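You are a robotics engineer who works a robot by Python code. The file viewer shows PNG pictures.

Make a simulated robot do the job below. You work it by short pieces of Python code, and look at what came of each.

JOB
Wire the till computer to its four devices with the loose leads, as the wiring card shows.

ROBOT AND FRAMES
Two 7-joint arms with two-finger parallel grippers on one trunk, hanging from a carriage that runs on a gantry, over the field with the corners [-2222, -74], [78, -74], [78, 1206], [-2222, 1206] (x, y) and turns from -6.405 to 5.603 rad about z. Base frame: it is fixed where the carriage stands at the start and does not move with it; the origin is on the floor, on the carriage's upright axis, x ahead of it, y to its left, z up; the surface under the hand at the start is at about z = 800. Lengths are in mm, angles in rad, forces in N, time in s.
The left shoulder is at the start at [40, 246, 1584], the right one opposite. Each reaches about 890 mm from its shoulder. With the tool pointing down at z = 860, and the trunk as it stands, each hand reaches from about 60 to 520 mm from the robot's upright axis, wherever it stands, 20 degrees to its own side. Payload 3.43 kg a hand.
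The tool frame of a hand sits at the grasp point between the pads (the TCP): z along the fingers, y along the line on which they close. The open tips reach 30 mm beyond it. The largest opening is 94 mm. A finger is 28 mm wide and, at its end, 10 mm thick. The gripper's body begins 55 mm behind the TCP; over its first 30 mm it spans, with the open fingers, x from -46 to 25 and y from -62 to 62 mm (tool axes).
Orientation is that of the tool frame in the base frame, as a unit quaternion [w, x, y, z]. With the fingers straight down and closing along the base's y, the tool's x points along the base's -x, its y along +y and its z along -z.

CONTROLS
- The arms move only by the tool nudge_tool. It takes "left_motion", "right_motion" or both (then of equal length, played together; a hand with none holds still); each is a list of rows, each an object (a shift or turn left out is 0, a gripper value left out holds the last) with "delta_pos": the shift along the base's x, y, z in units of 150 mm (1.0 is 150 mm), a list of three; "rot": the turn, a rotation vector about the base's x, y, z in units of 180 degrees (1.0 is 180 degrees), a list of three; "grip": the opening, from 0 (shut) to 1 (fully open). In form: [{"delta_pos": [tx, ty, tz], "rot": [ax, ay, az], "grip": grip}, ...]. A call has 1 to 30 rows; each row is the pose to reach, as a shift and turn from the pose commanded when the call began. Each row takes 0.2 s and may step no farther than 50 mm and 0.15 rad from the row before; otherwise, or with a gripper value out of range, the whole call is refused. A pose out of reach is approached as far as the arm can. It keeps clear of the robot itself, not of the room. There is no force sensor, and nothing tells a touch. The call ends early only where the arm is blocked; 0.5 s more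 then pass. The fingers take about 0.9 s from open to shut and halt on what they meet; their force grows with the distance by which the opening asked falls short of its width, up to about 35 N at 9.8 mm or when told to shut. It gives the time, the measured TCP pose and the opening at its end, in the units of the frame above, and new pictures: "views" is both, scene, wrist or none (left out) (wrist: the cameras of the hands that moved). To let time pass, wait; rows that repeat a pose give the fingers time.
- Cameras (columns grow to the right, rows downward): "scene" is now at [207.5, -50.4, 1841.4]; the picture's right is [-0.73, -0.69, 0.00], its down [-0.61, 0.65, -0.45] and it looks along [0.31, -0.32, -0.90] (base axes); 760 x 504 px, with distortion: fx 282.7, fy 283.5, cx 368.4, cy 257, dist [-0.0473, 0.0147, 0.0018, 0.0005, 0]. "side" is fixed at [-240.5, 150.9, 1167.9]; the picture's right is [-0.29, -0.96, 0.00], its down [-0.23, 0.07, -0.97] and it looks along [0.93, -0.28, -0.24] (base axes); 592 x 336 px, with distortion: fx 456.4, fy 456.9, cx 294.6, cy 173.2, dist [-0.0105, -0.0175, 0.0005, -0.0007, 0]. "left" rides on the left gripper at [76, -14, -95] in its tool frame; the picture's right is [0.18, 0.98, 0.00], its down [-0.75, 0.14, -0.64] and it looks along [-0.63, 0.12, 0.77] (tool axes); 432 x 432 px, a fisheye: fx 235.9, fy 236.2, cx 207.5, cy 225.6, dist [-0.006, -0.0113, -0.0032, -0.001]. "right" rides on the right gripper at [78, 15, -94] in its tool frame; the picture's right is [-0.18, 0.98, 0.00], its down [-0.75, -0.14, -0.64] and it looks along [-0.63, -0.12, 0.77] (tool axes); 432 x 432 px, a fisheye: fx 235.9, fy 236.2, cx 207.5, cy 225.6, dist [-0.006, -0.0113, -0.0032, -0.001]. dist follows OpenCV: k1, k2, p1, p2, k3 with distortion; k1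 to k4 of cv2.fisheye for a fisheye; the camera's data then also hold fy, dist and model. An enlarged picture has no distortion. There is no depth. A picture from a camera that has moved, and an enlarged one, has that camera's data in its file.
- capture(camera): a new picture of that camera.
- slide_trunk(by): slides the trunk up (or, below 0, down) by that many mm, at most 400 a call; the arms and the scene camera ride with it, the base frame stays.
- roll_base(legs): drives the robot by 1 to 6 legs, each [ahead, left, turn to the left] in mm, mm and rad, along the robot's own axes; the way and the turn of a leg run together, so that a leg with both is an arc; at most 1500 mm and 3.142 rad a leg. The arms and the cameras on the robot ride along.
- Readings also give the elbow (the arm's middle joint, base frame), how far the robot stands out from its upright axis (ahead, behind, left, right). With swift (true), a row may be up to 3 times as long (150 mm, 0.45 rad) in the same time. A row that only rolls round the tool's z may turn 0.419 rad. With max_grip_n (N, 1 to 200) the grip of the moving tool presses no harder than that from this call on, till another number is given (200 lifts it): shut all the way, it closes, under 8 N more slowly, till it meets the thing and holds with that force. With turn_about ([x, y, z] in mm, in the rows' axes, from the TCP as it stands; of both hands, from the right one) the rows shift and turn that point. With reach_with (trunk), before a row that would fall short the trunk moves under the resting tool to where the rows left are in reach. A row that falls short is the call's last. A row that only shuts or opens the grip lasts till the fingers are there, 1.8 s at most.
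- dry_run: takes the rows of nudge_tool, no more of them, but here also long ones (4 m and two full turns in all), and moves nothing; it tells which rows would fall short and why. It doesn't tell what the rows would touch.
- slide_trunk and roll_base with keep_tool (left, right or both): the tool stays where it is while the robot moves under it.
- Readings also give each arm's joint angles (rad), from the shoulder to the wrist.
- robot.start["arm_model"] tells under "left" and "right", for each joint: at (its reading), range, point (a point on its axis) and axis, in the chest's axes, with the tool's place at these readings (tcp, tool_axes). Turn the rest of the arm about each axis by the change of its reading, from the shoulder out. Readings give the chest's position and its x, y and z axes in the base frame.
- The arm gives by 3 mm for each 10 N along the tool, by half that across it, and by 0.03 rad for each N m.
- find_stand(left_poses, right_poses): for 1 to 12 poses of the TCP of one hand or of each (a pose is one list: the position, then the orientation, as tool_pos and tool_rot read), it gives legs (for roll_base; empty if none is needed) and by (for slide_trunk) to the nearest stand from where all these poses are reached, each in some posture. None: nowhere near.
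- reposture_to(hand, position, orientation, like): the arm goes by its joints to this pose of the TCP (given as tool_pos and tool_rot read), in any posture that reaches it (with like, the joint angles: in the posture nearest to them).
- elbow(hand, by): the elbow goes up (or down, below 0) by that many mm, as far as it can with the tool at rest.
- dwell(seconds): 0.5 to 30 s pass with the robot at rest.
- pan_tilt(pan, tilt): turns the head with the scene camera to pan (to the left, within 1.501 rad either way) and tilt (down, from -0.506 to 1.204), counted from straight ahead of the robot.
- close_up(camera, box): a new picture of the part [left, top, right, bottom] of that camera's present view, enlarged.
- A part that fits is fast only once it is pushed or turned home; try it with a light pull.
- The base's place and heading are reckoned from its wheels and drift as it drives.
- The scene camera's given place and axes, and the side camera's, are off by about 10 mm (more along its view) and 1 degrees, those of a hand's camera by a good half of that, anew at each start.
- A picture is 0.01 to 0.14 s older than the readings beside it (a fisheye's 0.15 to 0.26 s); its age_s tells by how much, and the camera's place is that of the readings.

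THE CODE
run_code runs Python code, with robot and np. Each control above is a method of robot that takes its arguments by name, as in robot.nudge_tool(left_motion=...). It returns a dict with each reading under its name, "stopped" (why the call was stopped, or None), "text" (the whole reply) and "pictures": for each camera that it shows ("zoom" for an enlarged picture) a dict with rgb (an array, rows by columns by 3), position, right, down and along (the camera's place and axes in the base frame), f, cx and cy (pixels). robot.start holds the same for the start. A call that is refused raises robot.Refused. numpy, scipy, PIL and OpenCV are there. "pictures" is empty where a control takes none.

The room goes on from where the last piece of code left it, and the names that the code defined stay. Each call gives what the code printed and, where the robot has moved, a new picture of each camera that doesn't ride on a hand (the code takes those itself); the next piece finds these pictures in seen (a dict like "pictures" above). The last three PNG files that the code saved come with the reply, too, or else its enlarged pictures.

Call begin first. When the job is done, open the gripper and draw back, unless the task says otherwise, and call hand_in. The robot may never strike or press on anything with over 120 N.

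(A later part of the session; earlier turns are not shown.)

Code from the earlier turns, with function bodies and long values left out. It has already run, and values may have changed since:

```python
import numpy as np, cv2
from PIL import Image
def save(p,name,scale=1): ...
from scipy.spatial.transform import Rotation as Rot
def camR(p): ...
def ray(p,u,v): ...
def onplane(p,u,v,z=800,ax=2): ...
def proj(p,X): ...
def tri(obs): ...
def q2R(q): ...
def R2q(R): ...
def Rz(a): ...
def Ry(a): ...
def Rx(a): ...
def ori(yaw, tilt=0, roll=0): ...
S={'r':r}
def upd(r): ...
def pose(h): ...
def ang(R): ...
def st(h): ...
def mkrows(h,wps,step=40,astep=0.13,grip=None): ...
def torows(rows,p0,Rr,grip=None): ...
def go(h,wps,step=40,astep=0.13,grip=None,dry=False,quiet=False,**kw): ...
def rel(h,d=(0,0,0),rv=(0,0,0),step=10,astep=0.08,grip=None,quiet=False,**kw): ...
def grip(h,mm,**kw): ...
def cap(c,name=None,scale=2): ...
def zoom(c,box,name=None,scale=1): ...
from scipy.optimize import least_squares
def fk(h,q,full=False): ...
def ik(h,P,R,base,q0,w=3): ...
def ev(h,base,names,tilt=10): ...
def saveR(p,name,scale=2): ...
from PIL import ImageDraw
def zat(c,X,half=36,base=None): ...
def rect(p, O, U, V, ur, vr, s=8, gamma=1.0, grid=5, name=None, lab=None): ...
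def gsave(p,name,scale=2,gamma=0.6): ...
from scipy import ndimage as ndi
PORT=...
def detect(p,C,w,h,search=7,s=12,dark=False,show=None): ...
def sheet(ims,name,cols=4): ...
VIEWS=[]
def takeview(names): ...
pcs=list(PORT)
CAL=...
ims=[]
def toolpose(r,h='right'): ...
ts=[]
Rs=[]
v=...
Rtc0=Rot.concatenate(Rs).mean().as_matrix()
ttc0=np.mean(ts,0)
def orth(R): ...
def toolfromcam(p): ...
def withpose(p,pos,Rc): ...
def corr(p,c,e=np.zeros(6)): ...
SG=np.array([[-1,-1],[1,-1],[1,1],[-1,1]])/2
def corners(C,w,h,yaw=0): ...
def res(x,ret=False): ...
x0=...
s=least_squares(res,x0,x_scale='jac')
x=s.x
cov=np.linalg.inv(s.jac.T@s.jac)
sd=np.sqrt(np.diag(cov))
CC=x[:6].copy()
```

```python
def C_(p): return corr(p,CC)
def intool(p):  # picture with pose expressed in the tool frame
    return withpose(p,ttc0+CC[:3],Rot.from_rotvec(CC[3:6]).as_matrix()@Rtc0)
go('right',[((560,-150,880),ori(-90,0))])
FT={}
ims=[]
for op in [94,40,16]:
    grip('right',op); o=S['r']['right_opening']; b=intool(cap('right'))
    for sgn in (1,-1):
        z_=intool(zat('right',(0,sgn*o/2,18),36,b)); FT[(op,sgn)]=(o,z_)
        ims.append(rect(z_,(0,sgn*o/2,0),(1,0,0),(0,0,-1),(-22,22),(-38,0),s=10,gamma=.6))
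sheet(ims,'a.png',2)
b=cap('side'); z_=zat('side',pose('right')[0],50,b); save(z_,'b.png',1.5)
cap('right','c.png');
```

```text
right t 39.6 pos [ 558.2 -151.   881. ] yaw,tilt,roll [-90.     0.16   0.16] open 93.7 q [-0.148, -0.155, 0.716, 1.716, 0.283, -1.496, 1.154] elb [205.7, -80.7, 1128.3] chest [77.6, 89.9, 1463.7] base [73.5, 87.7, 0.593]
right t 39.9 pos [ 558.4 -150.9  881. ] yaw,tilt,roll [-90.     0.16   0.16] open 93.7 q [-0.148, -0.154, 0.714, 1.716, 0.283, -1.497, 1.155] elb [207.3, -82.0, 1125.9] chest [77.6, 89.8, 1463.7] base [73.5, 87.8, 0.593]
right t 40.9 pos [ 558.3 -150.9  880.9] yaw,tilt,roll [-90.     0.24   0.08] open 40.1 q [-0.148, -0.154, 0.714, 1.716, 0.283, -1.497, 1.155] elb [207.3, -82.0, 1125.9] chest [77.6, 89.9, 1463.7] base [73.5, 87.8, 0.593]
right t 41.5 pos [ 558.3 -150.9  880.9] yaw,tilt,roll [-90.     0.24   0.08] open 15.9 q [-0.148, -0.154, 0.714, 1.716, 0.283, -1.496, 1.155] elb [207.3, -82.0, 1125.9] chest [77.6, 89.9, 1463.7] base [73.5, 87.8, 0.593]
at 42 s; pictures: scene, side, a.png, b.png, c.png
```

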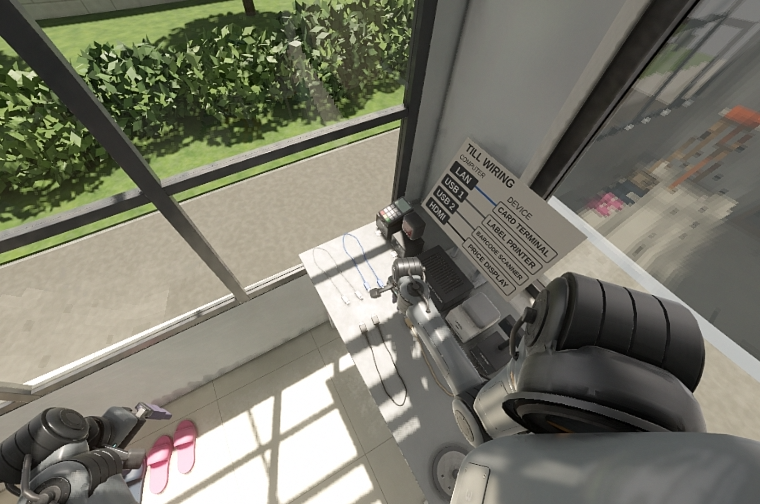

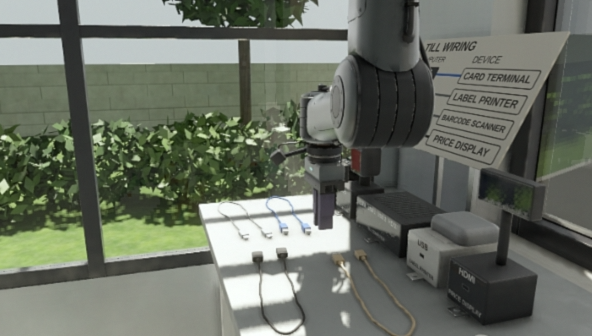

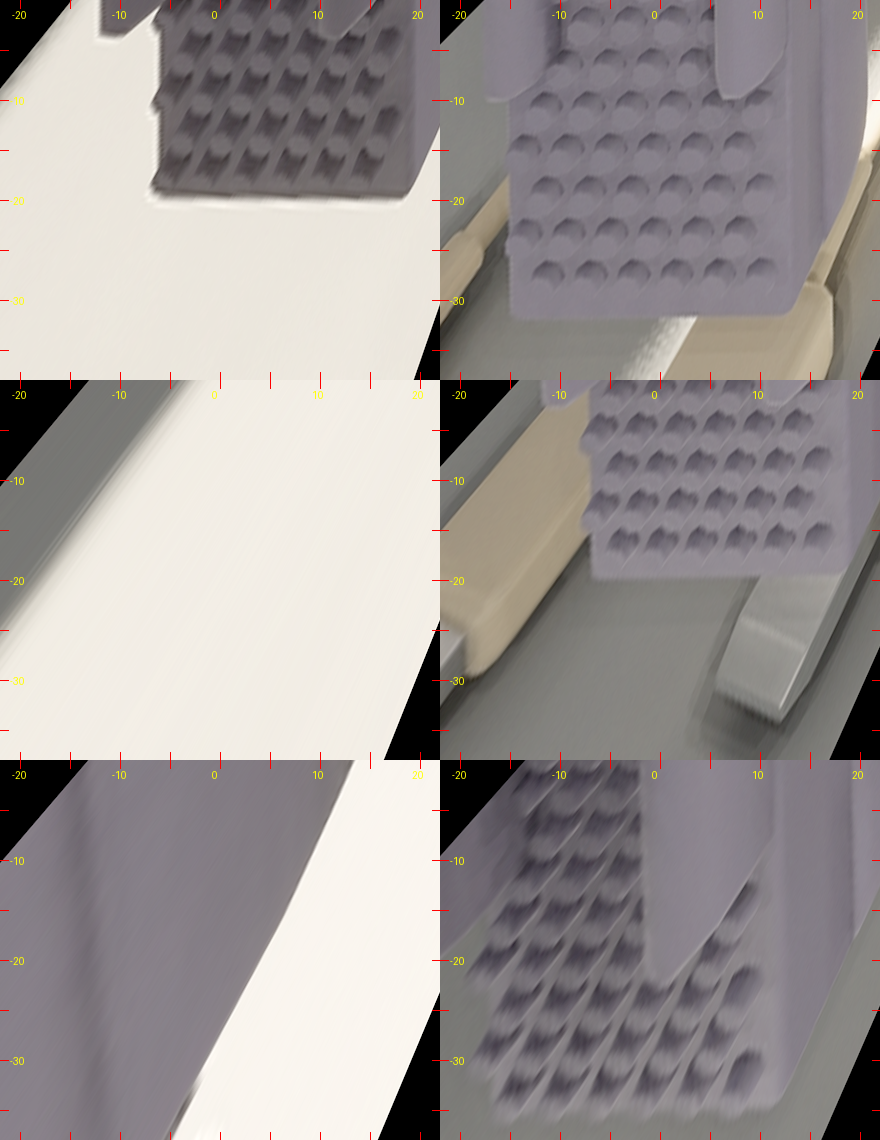

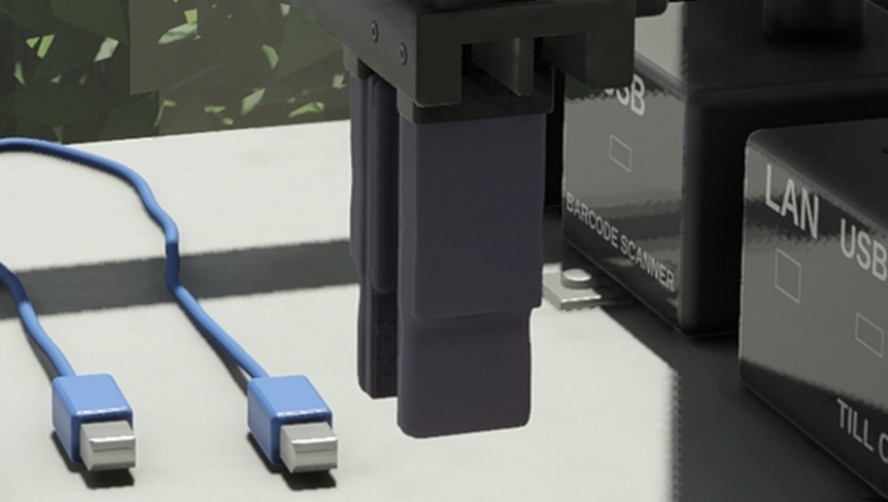

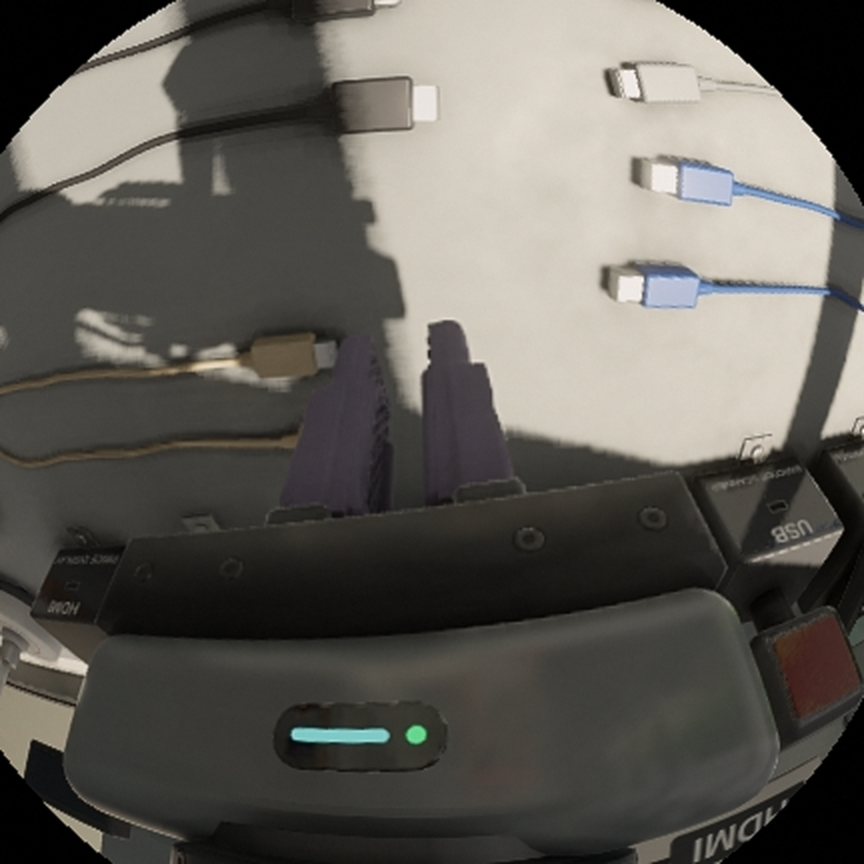

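```python
def settle(t=0.5): return upd(robot.dwell(seconds=t))
grip('right',94)
go('right',[((640,-120,910),ori(-85,25)),((720,-110,910),ori(-70,40))],dry=True)
go('right',[((640,-120,910),ori(-85,25))])
go('right',[((660,-130,910),ori(-55,42))]); settle()
s1=C_(cap('right','a.png'))
z_=zoom('side',[315,135,415,225],'b.png',1.6)
```

```text
right t 42.9 pos [ 558.3 -150.9  880.9] yaw,tilt,roll [-90.     0.24   0.08] open 94.0 q [-0.148, -0.154, 0.714, 1.716, 0.283, -1.497, 1.155] elb [207.3, -82.0, 1125.9] chest [77.6, 89.9, 1463.7] base [73.5, 87.8, 0.593]
every row is in reach
right t 44.2 pos [ 640.5 -120.1  909.6] yaw,tilt,roll [-85.08  24.87   0.08] open 94.0 q [-0.093, 0.412, -0.054, 1.517, 0.511, -1.646, 1.611] elb [327.7, -202.4, 1153.4] chest [77.5, 89.9, 1463.7] base [73.5, 87.8, 0.593]
right t 45.6 pos [ 660.3 -128.8  908.6] yaw,tilt,roll [-54.83  42.06   0.16] open 94.0 q [-0.082, 0.733, -0.522, 1.553, 0.485, -1.48, 1.649] elb [374.1, -268.8, 1204.4] chest [77.6, 89.9, 1463.7] base [73.5, 87.8, 0.593]
at 46 s; pictures: scene, side, a.png, b.png
```

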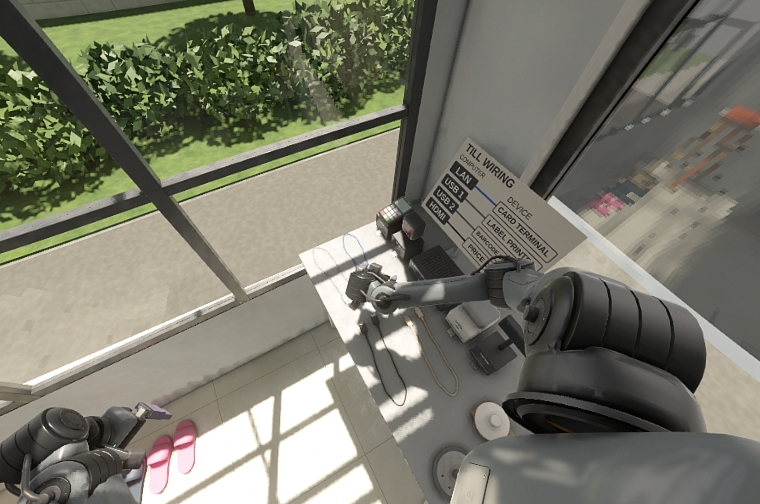

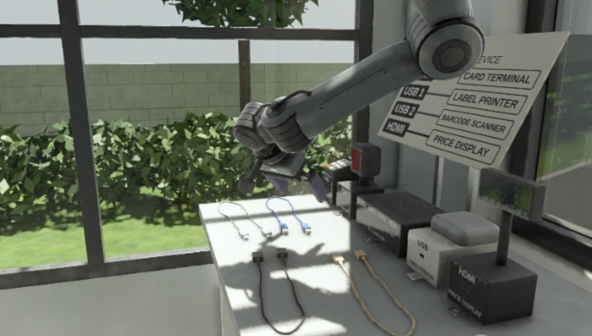

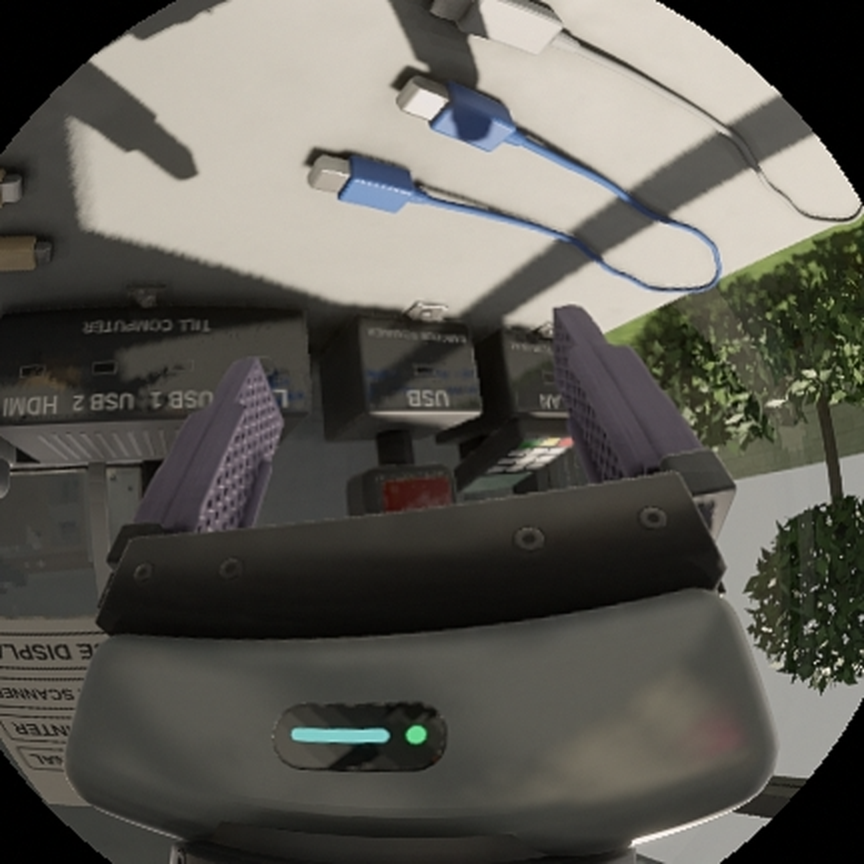

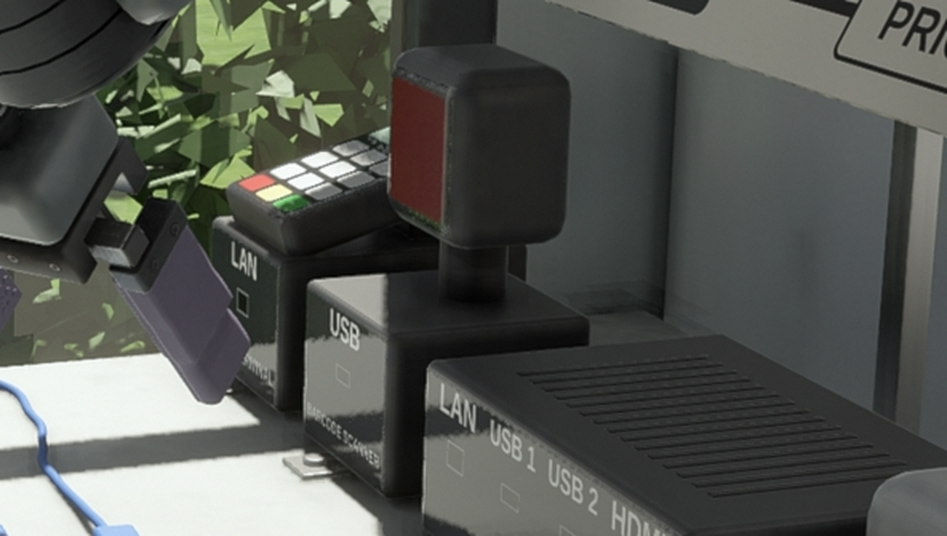

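```python
yf,fy,zz=x[6:9]
for i,n in enumerate(pcs): PORT[n]=[np.array([x[9+i],yf+np.tan(fy)*(x[9+i]-578),zz]),x[13+2*i],x[14+2*i]]
zs=z_
def fixrot(p,pairs):
    def f(rv):
        q=withpose(p,p['position'],Rot.from_rotvec(rv).as_matrix()@orth(camR(p)))
        return np.r_[np.concatenate([proj(q,X)[0]-uv for X,uv in pairs]),rv*50]
    rv=least_squares(f,np.zeros(3)).x; print('rot',rv,f(rv)); return rv
SRV=fixrot(zs,[(PORT['pc_lan'][0],np.array([455,458])/1.6),(PORT['pc_usb1'][0],np.array([510,498])/1.6)])
def S_(p): return withpose(p,p['position'],Rot.from_rotvec(SRV).as_matrix()@orth(camR(p)))
zs2=S_(zs)
w1=C_(zoom('right',[170,170,260,260])); gsave(w1,'a.png')
print('scan port',tri([(zs2,343/1.6,376/1.6),(s1,424/2,370/2)]))
print('red near bottom',tri([(zs2,444/1.6,229/1.6),(s1,384/2,480/2)]))
print('red far bottom',tri([(zs2,392/1.6,198/1.6),(s1,450/2,479/2)]))
print('red top near',onplane(zs2,444/1.6,97/1.6,-292,1))
```

```text
rot [-0.006 -0.004  0.005] [-0.048  0.333  0.043 -0.34  -0.281 -0.185  0.271]
scan port (array([ 756.622, -272.664,  839.22 ]), [0.85, 0.85])
red near bottom (array([ 734.605, -305.572,  905.637]), [0.22, 0.22])
red far bottom (array([ 786.105, -305.047,  907.521]), [0.39, 0.39])
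red top near [ 710.446 -292.     965.449]
at 46 s; pictures: a.png
```

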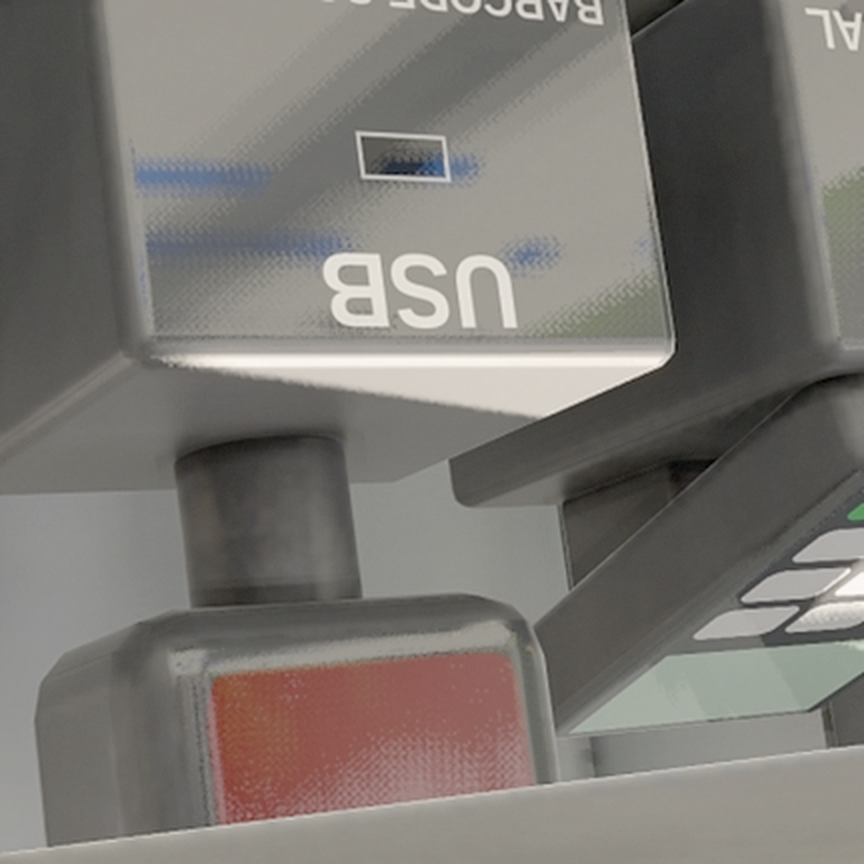

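```python
PORT['scan']=[np.array([756.6,-272.5,839.1]),13.9,6.3]
go('right',[((680,-90,930),ori(-90,10))])
hd=0.594; d=np.array([0,-75]); leg=[d[0]*np.cos(hd)+d[1]*np.sin(hd),-d[0]*np.sin(hd)+d[1]*np.cos(hd),0]
r=upd(robot.roll_base(legs=[[0,0,0.45],[-75*np.sin(hd+.45),-75*np.cos(hd+.45),0]],keep_tool='right')); st('right')
r=upd(robot.slide_trunk(by=-70,keep_tool='right')); st('right'); st('left')
upd(robot.pan_tilt(pan=-1.35,tilt=0.95))
go('right',[((690,-120,900),ori(-135,0)),((690,-135,880),ori(-179,0)),((690,-135,832),None),((690,-135,880),None),((880,-200,880),ori(-90)),((880,-250,864),None)],dry=True)
```

```text
right t 47.9 pos [681.2 -91.2 931.3] yaw,tilt,roll [-89.77   9.57  -0.18] open 94.0 q [0.049, 0.213, 0.269, 1.485, 0.431, -1.651, 1.44] elb [331.9, -130.9, 1135.8] chest [77.6, 89.8, 1463.7] base [73.5, 87.8, 0.593]
right t 53.9 pos [680.4 -87.6 931.6] yaw,tilt,roll [-89.59   9.82   0.05] open 94.0 q [-0.206, 0.096, 0.724, 1.698, 0.452, -1.674, 1.449] elb [334.3, -139.0, 1130.3] chest [78.3, 15.7, 1463.7] base [77.2, 16.7, 1.041]
right t 55.7 pos [680.4 -87.9 933.1] yaw,tilt,roll [-89.59   9.82   0.05] open 94.0 q [-0.26, 0.164, 0.71, 1.88, 0.452, -1.874, 1.489] elb [342.7, -166.5, 1068.9] chest [77.8, 15.3, 1393.1] base [77.2, 16.6, 1.041]
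left t 55.7 pos [268.8 595.9 985.2] yaw,tilt,roll [59.9 -0.   0. ] open 93.7 q [0.574, -0.12, -0.169, 1.203, -0.033, -1.787, 0.241] elb [27.3, 331.4, 1128.3] chest [77.8, 15.3, 1393.1] base [77.2, 16.6, 1.041]
every row is in reach
at 57 s; pictures: scene, side
```

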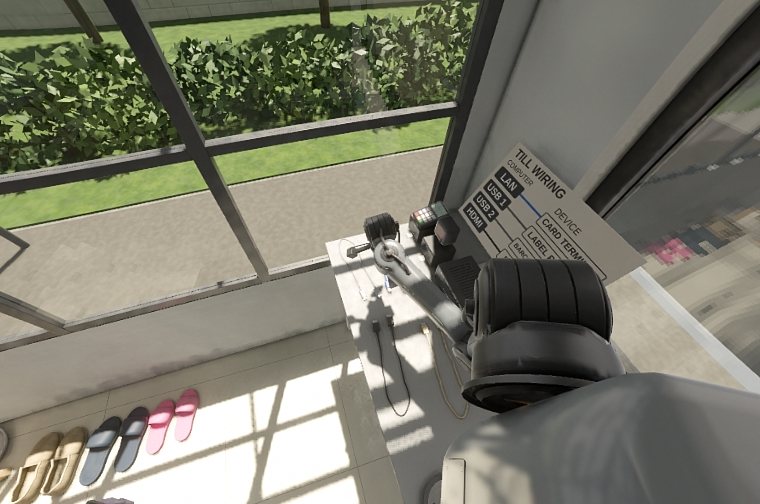

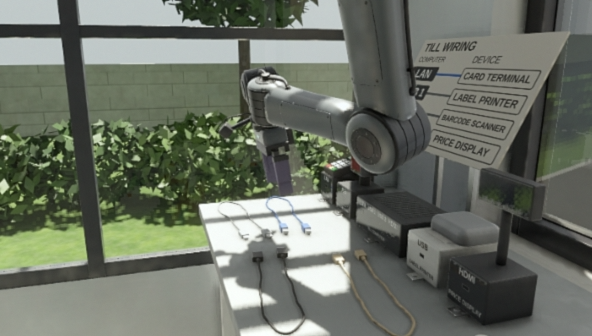

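```python
def view(names,search=8,half=34):
    b=cap('right'); bc=C_(b); v={'base':b,'r':S['r'],'z':{},'d':{}}
    for n in names:
        u,vv=proj(bc,PORT[n][0])[0]
        if 30<u<400 and 20<vv<262:
            v['z'][n]=zat('right',PORT[n][0],half,bc); d=detect(C_(v['z'][n]),*PORT[n],search=search); v['d'][n]=d
            print('  ',n,d['P'].mean(0),'w,h',np.round([(d['P'][1,0]+d['P'][2,0]-d['P'][0,0]-d['P'][3,0])/2,(d['P'][2,2]+d['P'][3,2]-d['P'][0,2]-d['P'][1,2])/2],2),'weak',round(d['weak'],2),'rough',round(d['rough'],3))
    print('   cam-read',toolfromcam(b)[0]-pose('right')[0],np.degrees(Rot.from_matrix(toolfromcam(b)[1]@pose('right')[1].T).as_rotvec()))
    return v
def locate(names,views,yaw=0.01,update=True):
    def f(x):
        out=[]; E=x[3*len(names):].reshape(-1,6)
        for k,v in enumerate(views):
            for i,n in enumerate(names):
                d=v['d'].get(n)
                if d is None or d['weak']<.35 or d['rough']>.1: continue
                out.append(((proj(corr(v['z'][n],CC,E[k]),corners(x[3*i:3*i+3],*PORT[n][1:],yaw))-d['px'])/0.4).ravel())
        return np.r_[np.concatenate(out),(E/[.6,.6,.6,.002,.002,.002]).ravel(),(x[:3*len(names)]-x0[:3*len(names)])/50]
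    x0=np.r_[np.concatenate([PORT[n][0] for n in names]),np.zeros(6*len(views))]
    s=least_squares(f,x0,x_scale='jac'); sd=np.sqrt(np.diag(np.linalg.inv(s.jac.T@s.jac)))
    for i,n in enumerate(names):
        print(n,s.x[3*i:3*i+3],'sd',sd[3*i:3*i+3])
        if update: PORT[n][0]=s.x[3*i:3*i+3].copy()
    print('rms',np.sqrt(np.mean(s.fun**2)))
PORT['term']=[np.array([872,-271,839.1]),13.5,9.73]
go('right',[((780,-140,900),ori(-80,15)),((845,-170,885),ori(-80,22))]); settle()
v1=view(['term','scan'],search=14); cap('right','a.png'); sheet([d['vis'] for d in v1['d'].values()],'b.png')
```

```text
right t 58.3 pos [ 845.2 -172.4  883.2] yaw,tilt,roll [-80.09  22.05  -0.45] open 94.0 q [0.003, 0.506, 0.731, 1.131, 0.325, -1.52, 1.312] elb [482.3, -145.1, 1109.7] chest [77.8, 15.3, 1393.1] base [77.3, 16.6, 1.041]
   term [ 874.89  -271.     840.344] w,h [13.41  9.65] weak 0.81 rough 0.015
   scan [ 764.071 -272.5    848.93 ] w,h [12.43  5.55] weak -0.0 rough 0.408
   cam-read [0.988 0.523 0.953] [ 0.058  0.043 -0.006]
at 59 s; pictures: scene, side, a.png, b.png
```

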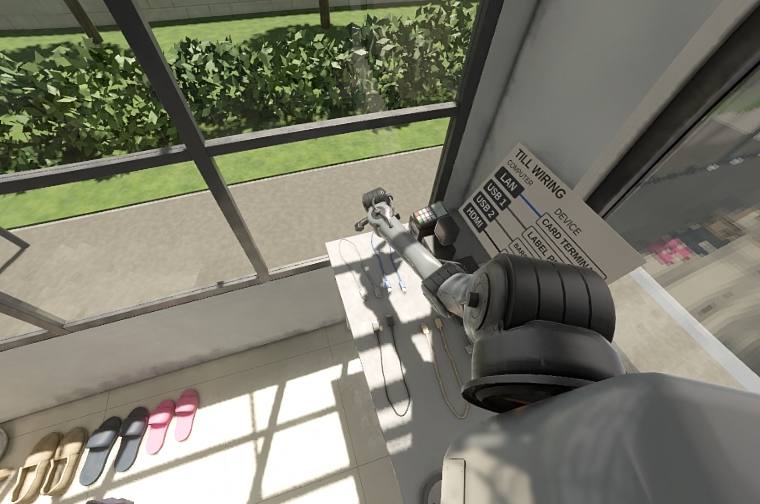

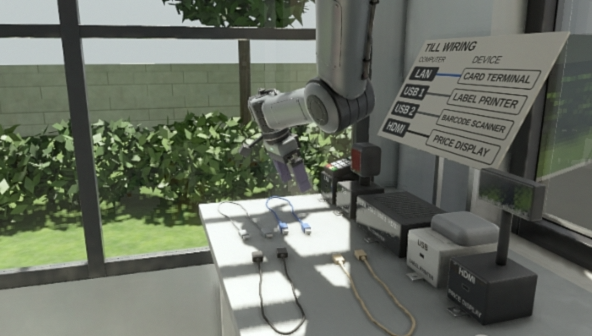

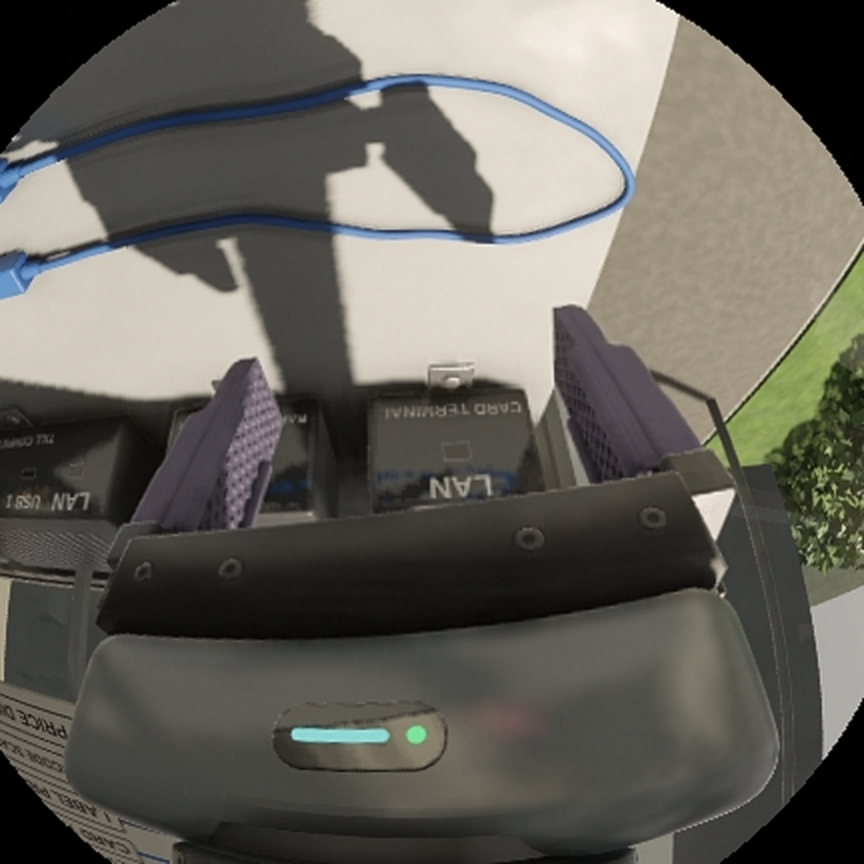

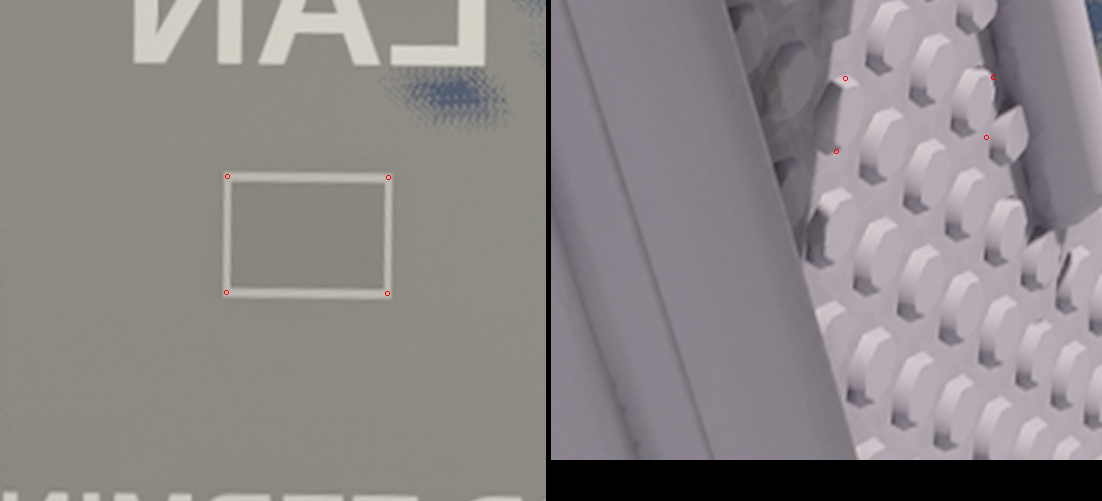

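```python
_tfc=toolfromcam
def toolfromcam(p):
    P,R=_tfc(p)
    if 'read' in p:
        P2,R2=p['read']; P=(P+P2)/2; R=Rot.from_rotvec(0.3*Rot.from_matrix(R2@R.T).as_rotvec()).as_matrix()@R
    return P,R
def cap(c,name=None,scale=2):
    p=dict(robot.capture(camera=c)['pictures'][c])
    if c=='right': p['read']=pose(c)
    if name: save(p,name,scale)
    return p
def zoom(c,box,name=None,scale=1):
    p=dict(robot.close_up(camera=c,box=[float(x) for x in box])['pictures']['zoom'])
    if c=='right': p['read']=pose(c)
    if name: save(p,name,scale)
    return p
PORT['term'][0]=np.array([875,-271,840.])
go('right',[((872,-215,872),ori(-90,0))],step=25); settle(); v2=view(['term'])
go('right',[((815,-170,875),ori(-90,20))],step=25); settle(); v3=view(['term','scan'])
go('right',[((755,-215,872),ori(-90,0))],step=25); settle(); v4=view(['scan'])
go('right',[((700,-170,875),ori(-90,20))],step=25); settle(); v5=view(['scan','pc_lan','pc_usb1'])
go('right',[((625,-215,872),ori(-90,0))],step=25); settle(); v6=view(['pc_lan','pc_usb1','pc_usb2'])
go('right',[((600,-150,875),ori(-90,25))],step=25); settle(); v7=view(['pc_lan','pc_usb1','pc_usb2','pc_hdmi'])
locate(['term','scan']+pcs,[v1,v2,v3,v4,v5,v6,v7])
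```

```text
right t 60.1 pos [ 872.4 -214.   874.1] yaw,tilt,roll [-90.32  -0.24  -0.08] open 94.0 q [0.23, 0.597, 1.216, 0.812, 0.182, -1.445, 1.162] elb [532.5, -118.5, 1140.8] chest [77.7, 15.5, 1393.1] base [77.2, 16.7, 1.041]
   term [ 875.341 -271.     844.33 ] w,h [13.15  9.51] weak 0.79 rough 0.009
   cam-read [-0.383 -0.154 -0.17 ] [-0.068  0.006 -0.024]
right t 61.7 pos [ 815.2 -170.1  873. ] yaw,tilt,roll [-89.85  20.28  -0.11] open 94.0 q [-0.024, 0.452, 0.744, 1.189, 0.435, -1.576, 1.374] elb [463.1, -143.2, 1096.1] chest [77.9, 15.3, 1393.1] base [77.2, 16.7, 1.041]
   term [ 874.875 -271.     840.512] w,h [13.37  9.61] weak 0.86 rough 0.008
   scan [ 759.742 -272.5    840.764] w,h [13.76  6.24] weak 0.77 rough 0.015
   cam-read [ 0.027 -0.054  0.797] [ 0.074 -0.057  0.073]
right t 63.5 pos [ 754.3 -213.9  874.3] yaw,tilt,roll [-89.84  -0.08   0.24] open 94.0 q [0.044, 0.218, 1.285, 1.419, 0.295, -1.639, 1.028] elb [409.3, -105.5, 1069.1] chest [78.0, 15.3, 1393.1] base [77.2, 16.6, 1.041]
   scan [ 758.879 -272.5    841.173] w,h [13.79  6.27] weak 0.72 rough 0.015
   cam-read [0.711 0.066 0.31 ] [-0.001  0.068 -0.036]
right t 65.1 pos [ 698.5 -169.9  875.5] yaw,tilt,roll [-90.23  19.95   0.12] open 94.0 q [-0.319, 0.229, 0.716, 1.644, 0.499, -1.681, 1.436] elb [353.7, -191.2, 1078.6] chest [78.1, 15.4, 1393.1] base [77.3, 16.6, 1.041]
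   scan [ 757.661 -272.5    839.756] w,h [13.8   6.25] weak 0.88 rough 0.025
   pc_lan [ 649.586 -273.797  839.918] w,h [13.57  9.77] weak 0.76 rough 0.01
   pc_usb1 [ 603.202 -274.464  839.886] w,h [14.35  6.28] weak 0.01 rough 0.266
   cam-read [ 0.81  -0.086 -0.987] [ 0.006 -0.083  0.054]
right t 66.7 pos [ 626.6 -215.5  871.4] yaw,tilt,roll [-90.    -0.49   0.32] open 94.0 q [-0.059, -0.124, 1.356, 1.808, 0.377, -1.681, 0.887] elb [294.3, -79.7, 1054.8] chest [77.7, 15.4, 1393.1] base [77.2, 16.6, 1.041]
   pc_lan [ 649.66  -273.797  840.136] w,h [13.47  9.72] weak 0.95 rough 0.004
   pc_usb1 [ 604.022 -274.464  839.863] w,h [13.74  6.25] weak 1.22 rough 0.059
   pc_usb2 [ 558.225 -275.134  839.716] w,h [13.75  6.29] weak 1.28 rough 0.04
   cam-read [-0.432 -0.56  -0.955] [-0.089  0.089 -0.08 ]
right t 68.3 pos [ 598.8 -151.7  874.9] yaw,tilt,roll [-90.    25.16   0.  ] open 94.0 q [-0.593, 0.199, 0.475, 1.913, 0.456, -1.742, 1.784] elb [299.3, -256.3, 1105.7] chest [78.2, 15.3, 1392.7] base [77.2, 16.6, 1.041]
   pc_lan [ 649.385 -273.797  838.86 ] w,h [13.57  9.81] weak 0.83 rough 0.023
   pc_usb1 [ 603.606 -274.464  839.064] w,h [13.94  6.32] weak 0.64 rough 0.016
   pc_usb2 [ 557.446 -275.134  839.095] w,h [13.94  6.31] weak 1.12 rough 0.03
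   pc_hdmi [ 511.08  -275.808  839.132] w,h [15.95  6.3 ] weak 1.03 rough 0.023
   cam-read [ 0.368  0.313 -0.624] [ 0.02  -0.034  0.088]
term [ 874.827 -273.488  839.236] sd [0.291 0.525 0.371]
scan [ 758.444 -274.24   839.517] sd [0.268 0.521 0.361]
pc_hdmi [ 511.792 -276.309  839.863] sd [0.593 1.25  0.588]
pc_usb2 [ 558.23  -275.268  840.105] sd [0.344 0.518 0.38 ]
pc_usb1 [ 604.255 -274.447  840.296] sd [0.308 0.462 0.343]
pc_lan [ 649.993 -274.178  840.073] sd [0.295 0.462 0.341]
rms 0.6441511058686377
at 69 s; pictures: scene, side, 174_zoom.png, 175_zoom.png, 176_zoom.png
```

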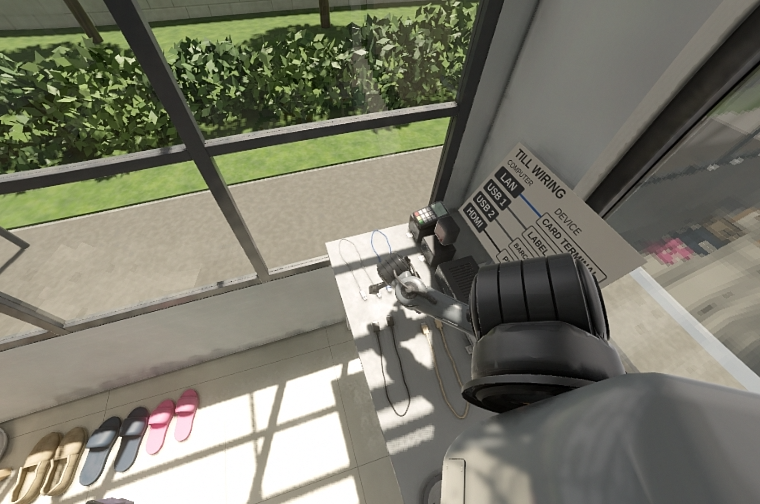

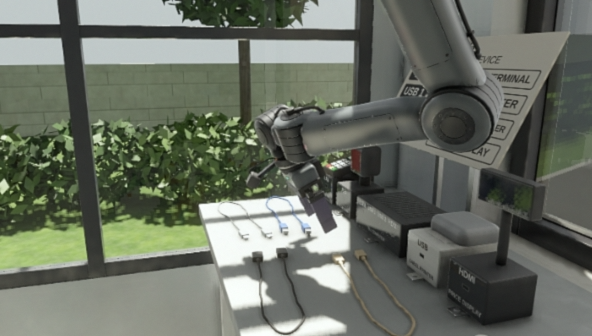

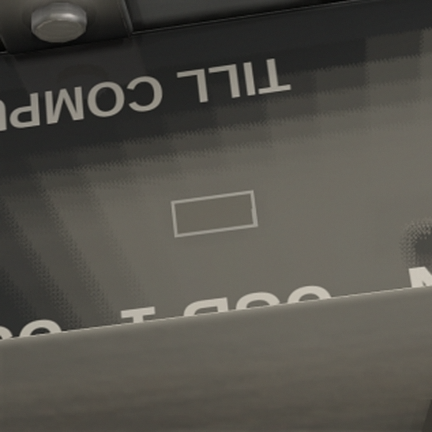

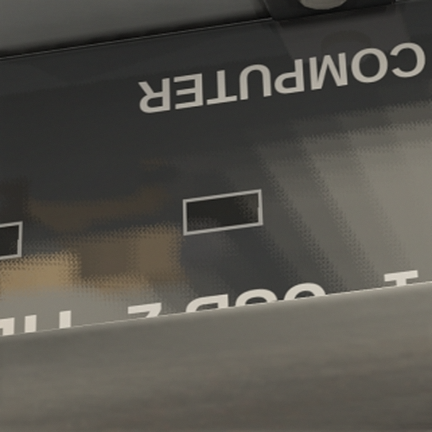

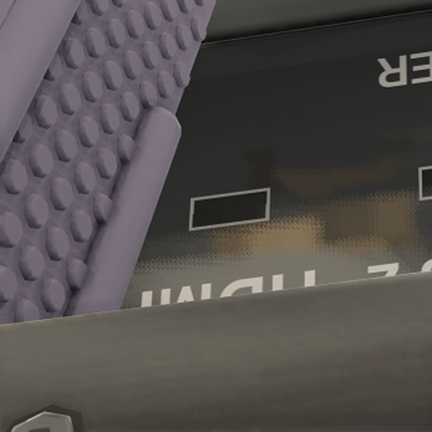

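```python
def top(p,X,z,yaw=0,ur=(-40,40),vr=(-22,22),s=11,gamma=.8):
    U=np.array([np.cos(np.radians(yaw)),np.sin(np.radians(yaw)),0]); V=np.array([-U[1],U[0],0])
    return rect(p,(X[0],X[1],z),U,V,ur,vr,s=s,gamma=gamma)
go('right',[((650,-190,880),ori(-90,0))],step=30); settle()
b=C_(cap('right')); 
B2=np.array([672,-140,808.]); B1=np.array([688,-92,808.])
pa=C_(zat('right',B2,42,b)); pa1=C_(zat('right',B1,42,b))
go('right',[((675,-140,885),ori(-135,0)),((685,-140,875),ori(-179,0))],step=30); settle()
b=C_(cap('right','a.png')); pb=C_(zat('right',B2,42,b))
sheet([top(pa,B2,814),top(pb,B2,814)],'b.png',1)
```

```text
right t 70.0 pos [ 648.6 -191.1  879. ] yaw,tilt,roll [-89.84  -0.     0.  ] open 94.0 q [-0.072, -0.079, 1.265, 1.796, 0.337, -1.707, 1.014] elb [304.3, -85.8, 1056.2] chest [77.7, 15.3, 1392.7] base [77.2, 16.6, 1.041]
right t 73.4 pos [ 685.8 -139.8  874.6] yaw,tilt,roll [-178.97   -0.46    0.  ] open 94.0 q [-0.094, 0.096, 0.925, 1.639, 1.028, -1.726, 2.227] elb [353.8, -113.8, 1057.3] chest [77.8, 15.4, 1392.7] base [77.2, 16.6, 1.041]
at 74 s; pictures: scene, side, a.png, b.png
```

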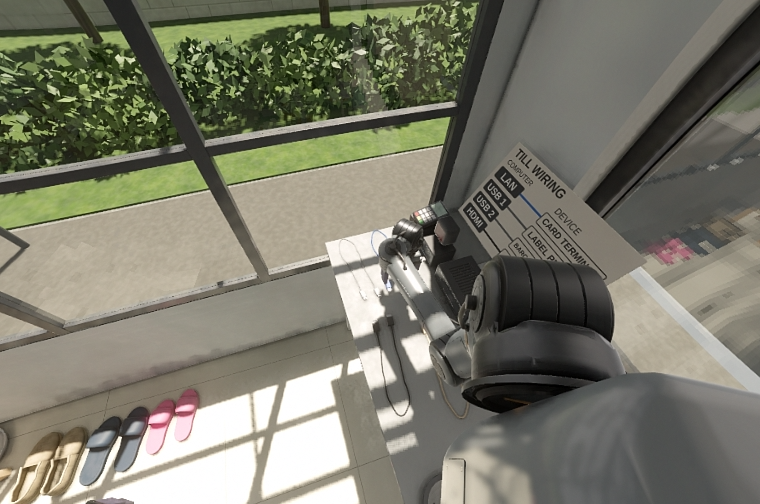

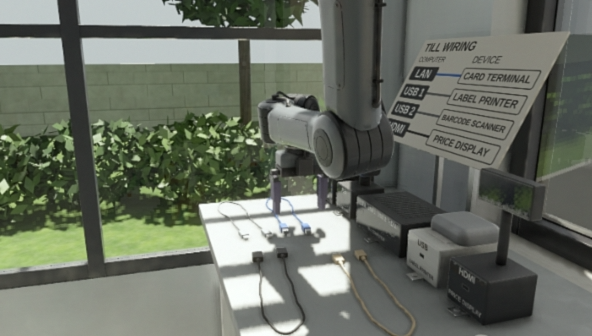

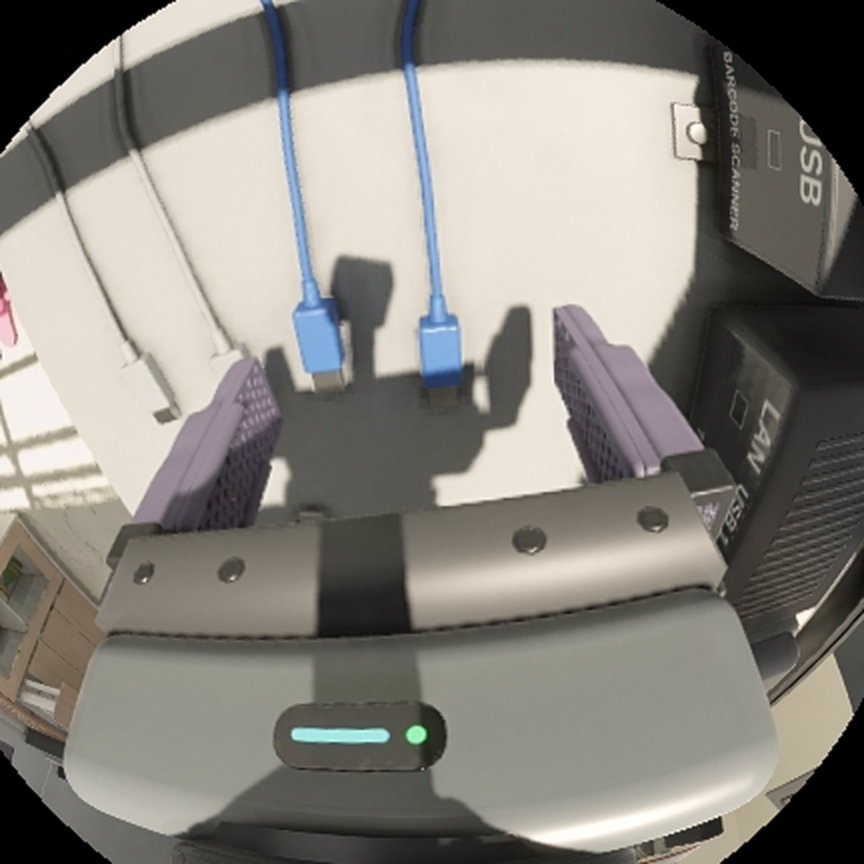

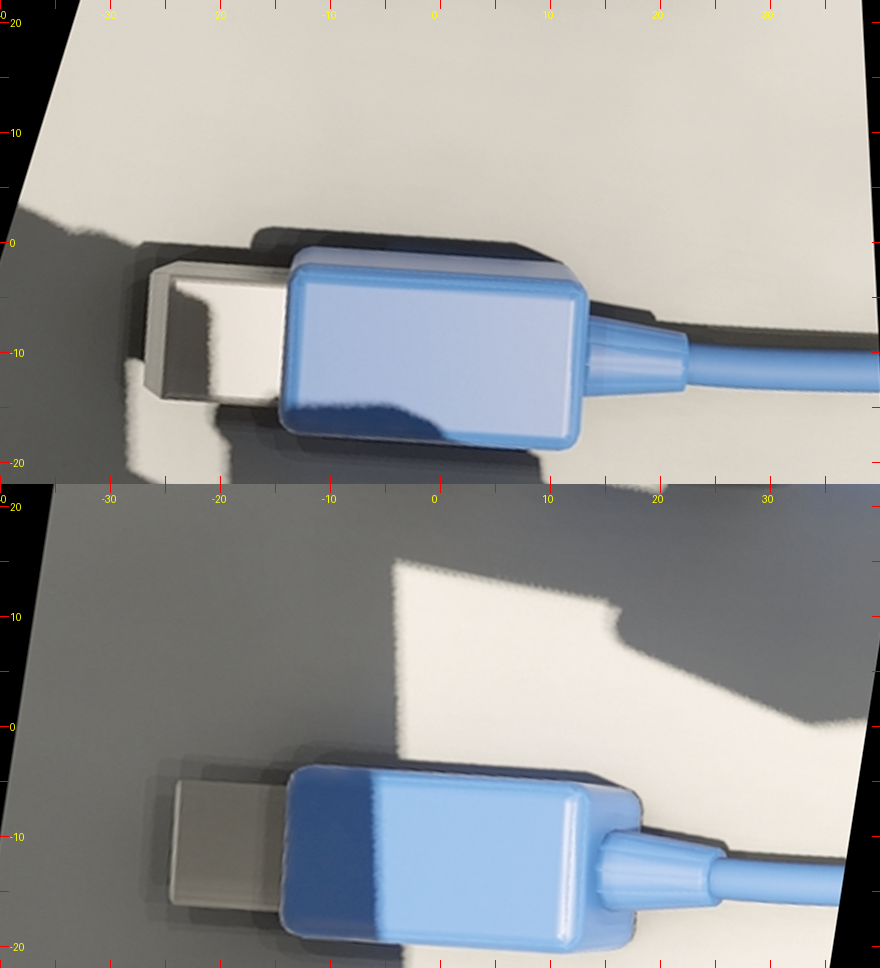

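```python
print('keypad',onplane(zs2,285/1.6,214/1.6,840,0),onplane(zs2,385/1.6,180/1.6,840,0))
def est():
    return toolfromcam(cap('right'))
def fine(P,R,step=10,**kw):
    p,Rc=est(); rv=np.degrees(Rot.from_matrix(R@Rc.T).as_rotvec())
    rel('right',np.array(P)-p,rv,step=step,quiet=True,**kw); settle(); p,Rc=est()
    print('at',p,ang(Rc).round(2),'err',p-P,'open',S['r']['right_opening']); return p,Rc
grip('right',36)
G=np.array([675.7,-150.4,832.5]); RG=ori(-183.2)
fine(G+[0,0,20],RG)
b=C_(cap('right','a.png')); pb=C_(zat('right',G+[-6,0,-22],42,b))
top(pb,G,813.5,-3.2).save('b.png')
```

```text
keypad [ 840.    -278.342  889.411] [ 840.    -325.399  901.852]
right t 74.8 pos [ 685.8 -140.2  874.7] yaw,tilt,roll [-178.74   -0.46    0.12] open 35.5 q [-0.096, 0.096, 0.925, 1.639, 1.026, -1.726, 2.227] elb [353.8, -113.8, 1057.3] chest [77.8, 15.3, 1392.7] base [77.2, 16.6, 1.041]
at [ 675.768 -149.199  851.526] [176.6    0.11  -0.19] err [ 0.068  1.201 -0.974] open 35.5
at 76 s; pictures: scene, side, a.png, b.png
```

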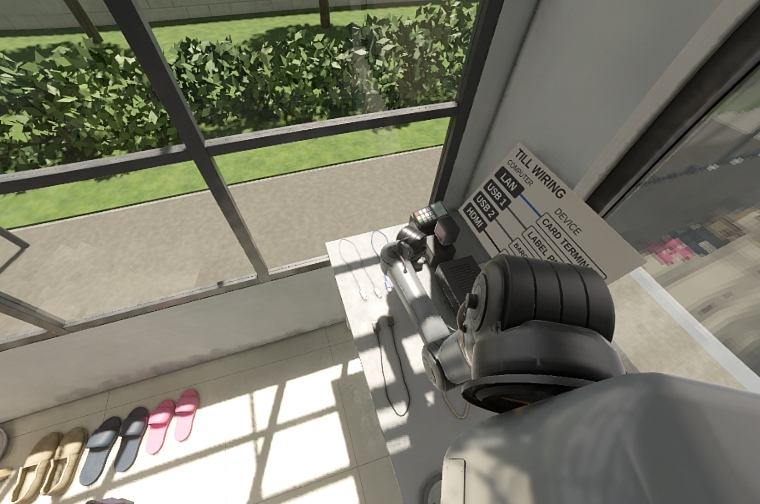

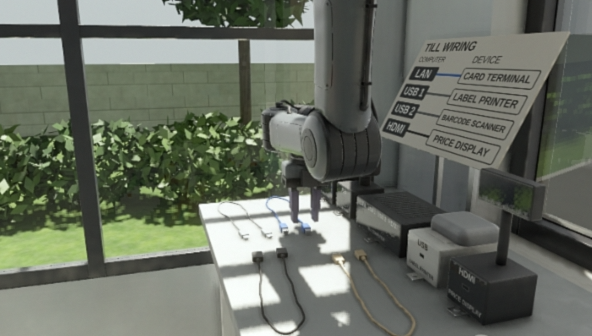

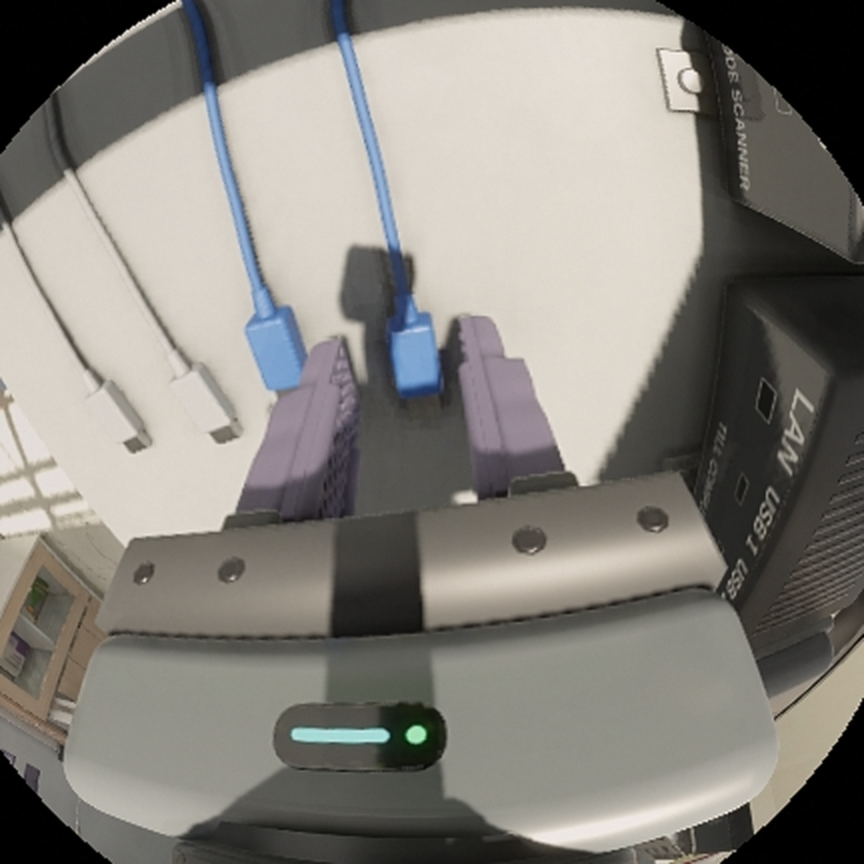

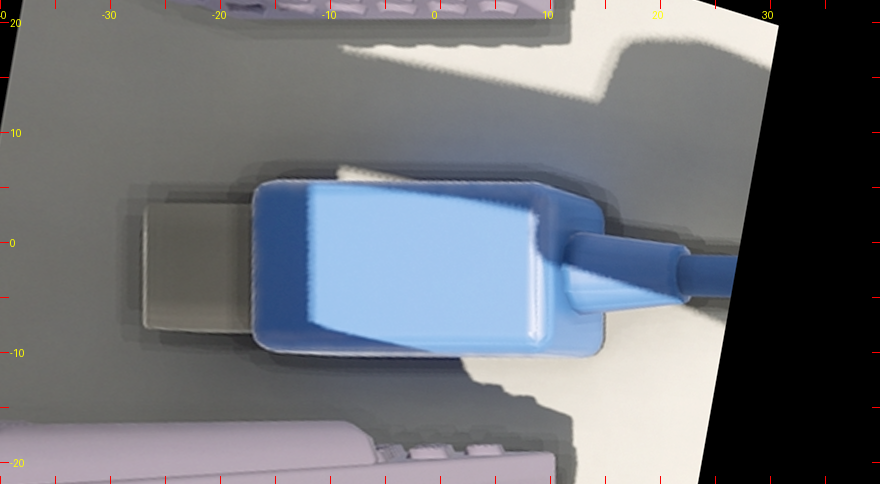

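```python
for v in VIEWS:
    for z_ in v['z'].values(): z_['read']=toolpose(v['r'])
V2=[v1,v2,v3,v4,v5,v6,v7]
for v in V2:
    for z_ in v['z'].values(): z_['read']=toolpose(v['r'])
fobs=[]
for sgn,cs in [(1,[(-6.0,19.5),(19.0,19.5)]),(-1,[(-15,31.5),(13,31.5)])]:
    o,z_=FT[(94,sgn)]
    for k,(xx,zz_) in enumerate(cs): fobs.append((sgn,2*k-1,z_,proj(z_,(xx,sgn*o/2,zz_))[0]))
alln=pcs+['scan','term']
def res2(x):
    c=x[:6]; d,hw,tz=x[6:9]; yaw=x[9:11]; P1=x[11:14]; P2=x[14:17]; pit=x[17]; wh=x[18:24].reshape(3,2); O=x[24:30].reshape(2,3); E=x[30:].reshape(-1,6); out=[]
    for k,v in enumerate(VIEWS+V2):
        g=int(k>=len(VIEWS))
        for n,dd in v['d'].items():
            if dd['weak']<.4 or dd['rough']>.1: continue
            i=alln.index(n); w,h=wh[[0,1,1,2,1,2][i]]
            Cn=((P1,P2)[g]+(i-1.5)*pit*np.array([np.cos(yaw[g]),np.sin(yaw[g]),0])) if i<4 else O[i-4]
            out.append(((proj(corr(v['z'][n],c,E[k]),corners(Cn,w,h,yaw[g]))-dd['px'])/0.4).ravel())
    for sgn,sx,z_,px in fobs:
        q=withpose(z_,ttc0+c[:3],Rot.from_rotvec(c[3:6]).as_matrix()@Rtc0)
        out.append((proj(q,(sx*hw,sgn*d,tz))[0]-px)/2.5)
    return np.r_[np.concatenate(out),(E/[.45,.45,.45,.0015,.0015,.0015]).ravel(),c/[6,6,6,.012,.012,.012],(d-47.5)/1,(hw-13.8)/.5,(tz-30)/.7]
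x0=np.r_[CC,47.7,13.8,30,.015,.01,580,-275,839,581,-275,840,46,16,6.3,13.9,6.3,13.5,9.7,PORT['scan'][0],PORT['term'][0],np.zeros(6*16)]
s=least_squares(res2,x0,x_scale='jac'); x2=s.x; sd=np.sqrt(np.diag(np.linalg.inv(s.jac.T@s.jac)))
print(x2[:30]); print(sd[:30]); print(np.sqrt(np.mean(s.fun**2)), np.std(x2[30:].reshape(-1,6),0))
```

```text
[  -4.891    0.549   -9.241   -0.003    0.006   -0.007   47.677   13.702
   30.127    0.001    0.     578.47  -275.612  838.737  578.684 -275.379
  838.864   45.974   15.894    6.329   13.921    6.319   13.619    9.803
  756.446 -274.713  839.203  873.125 -275.626  838.637]
[0.517 0.312 0.619 0.001 0.002 0.002 0.286 0.173 0.612 0.002 0.002 0.268
 0.508 0.528 0.398 0.536 0.593 0.101 0.044 0.032 0.032 0.021 0.036 0.034
 0.294 0.606 0.625 0.35  0.653 0.631]
0.7586432775584239 [0.411 0.401 0.275 0.    0.001 0.001]
at 76 s; pictures: none, as the robot has not moved
```

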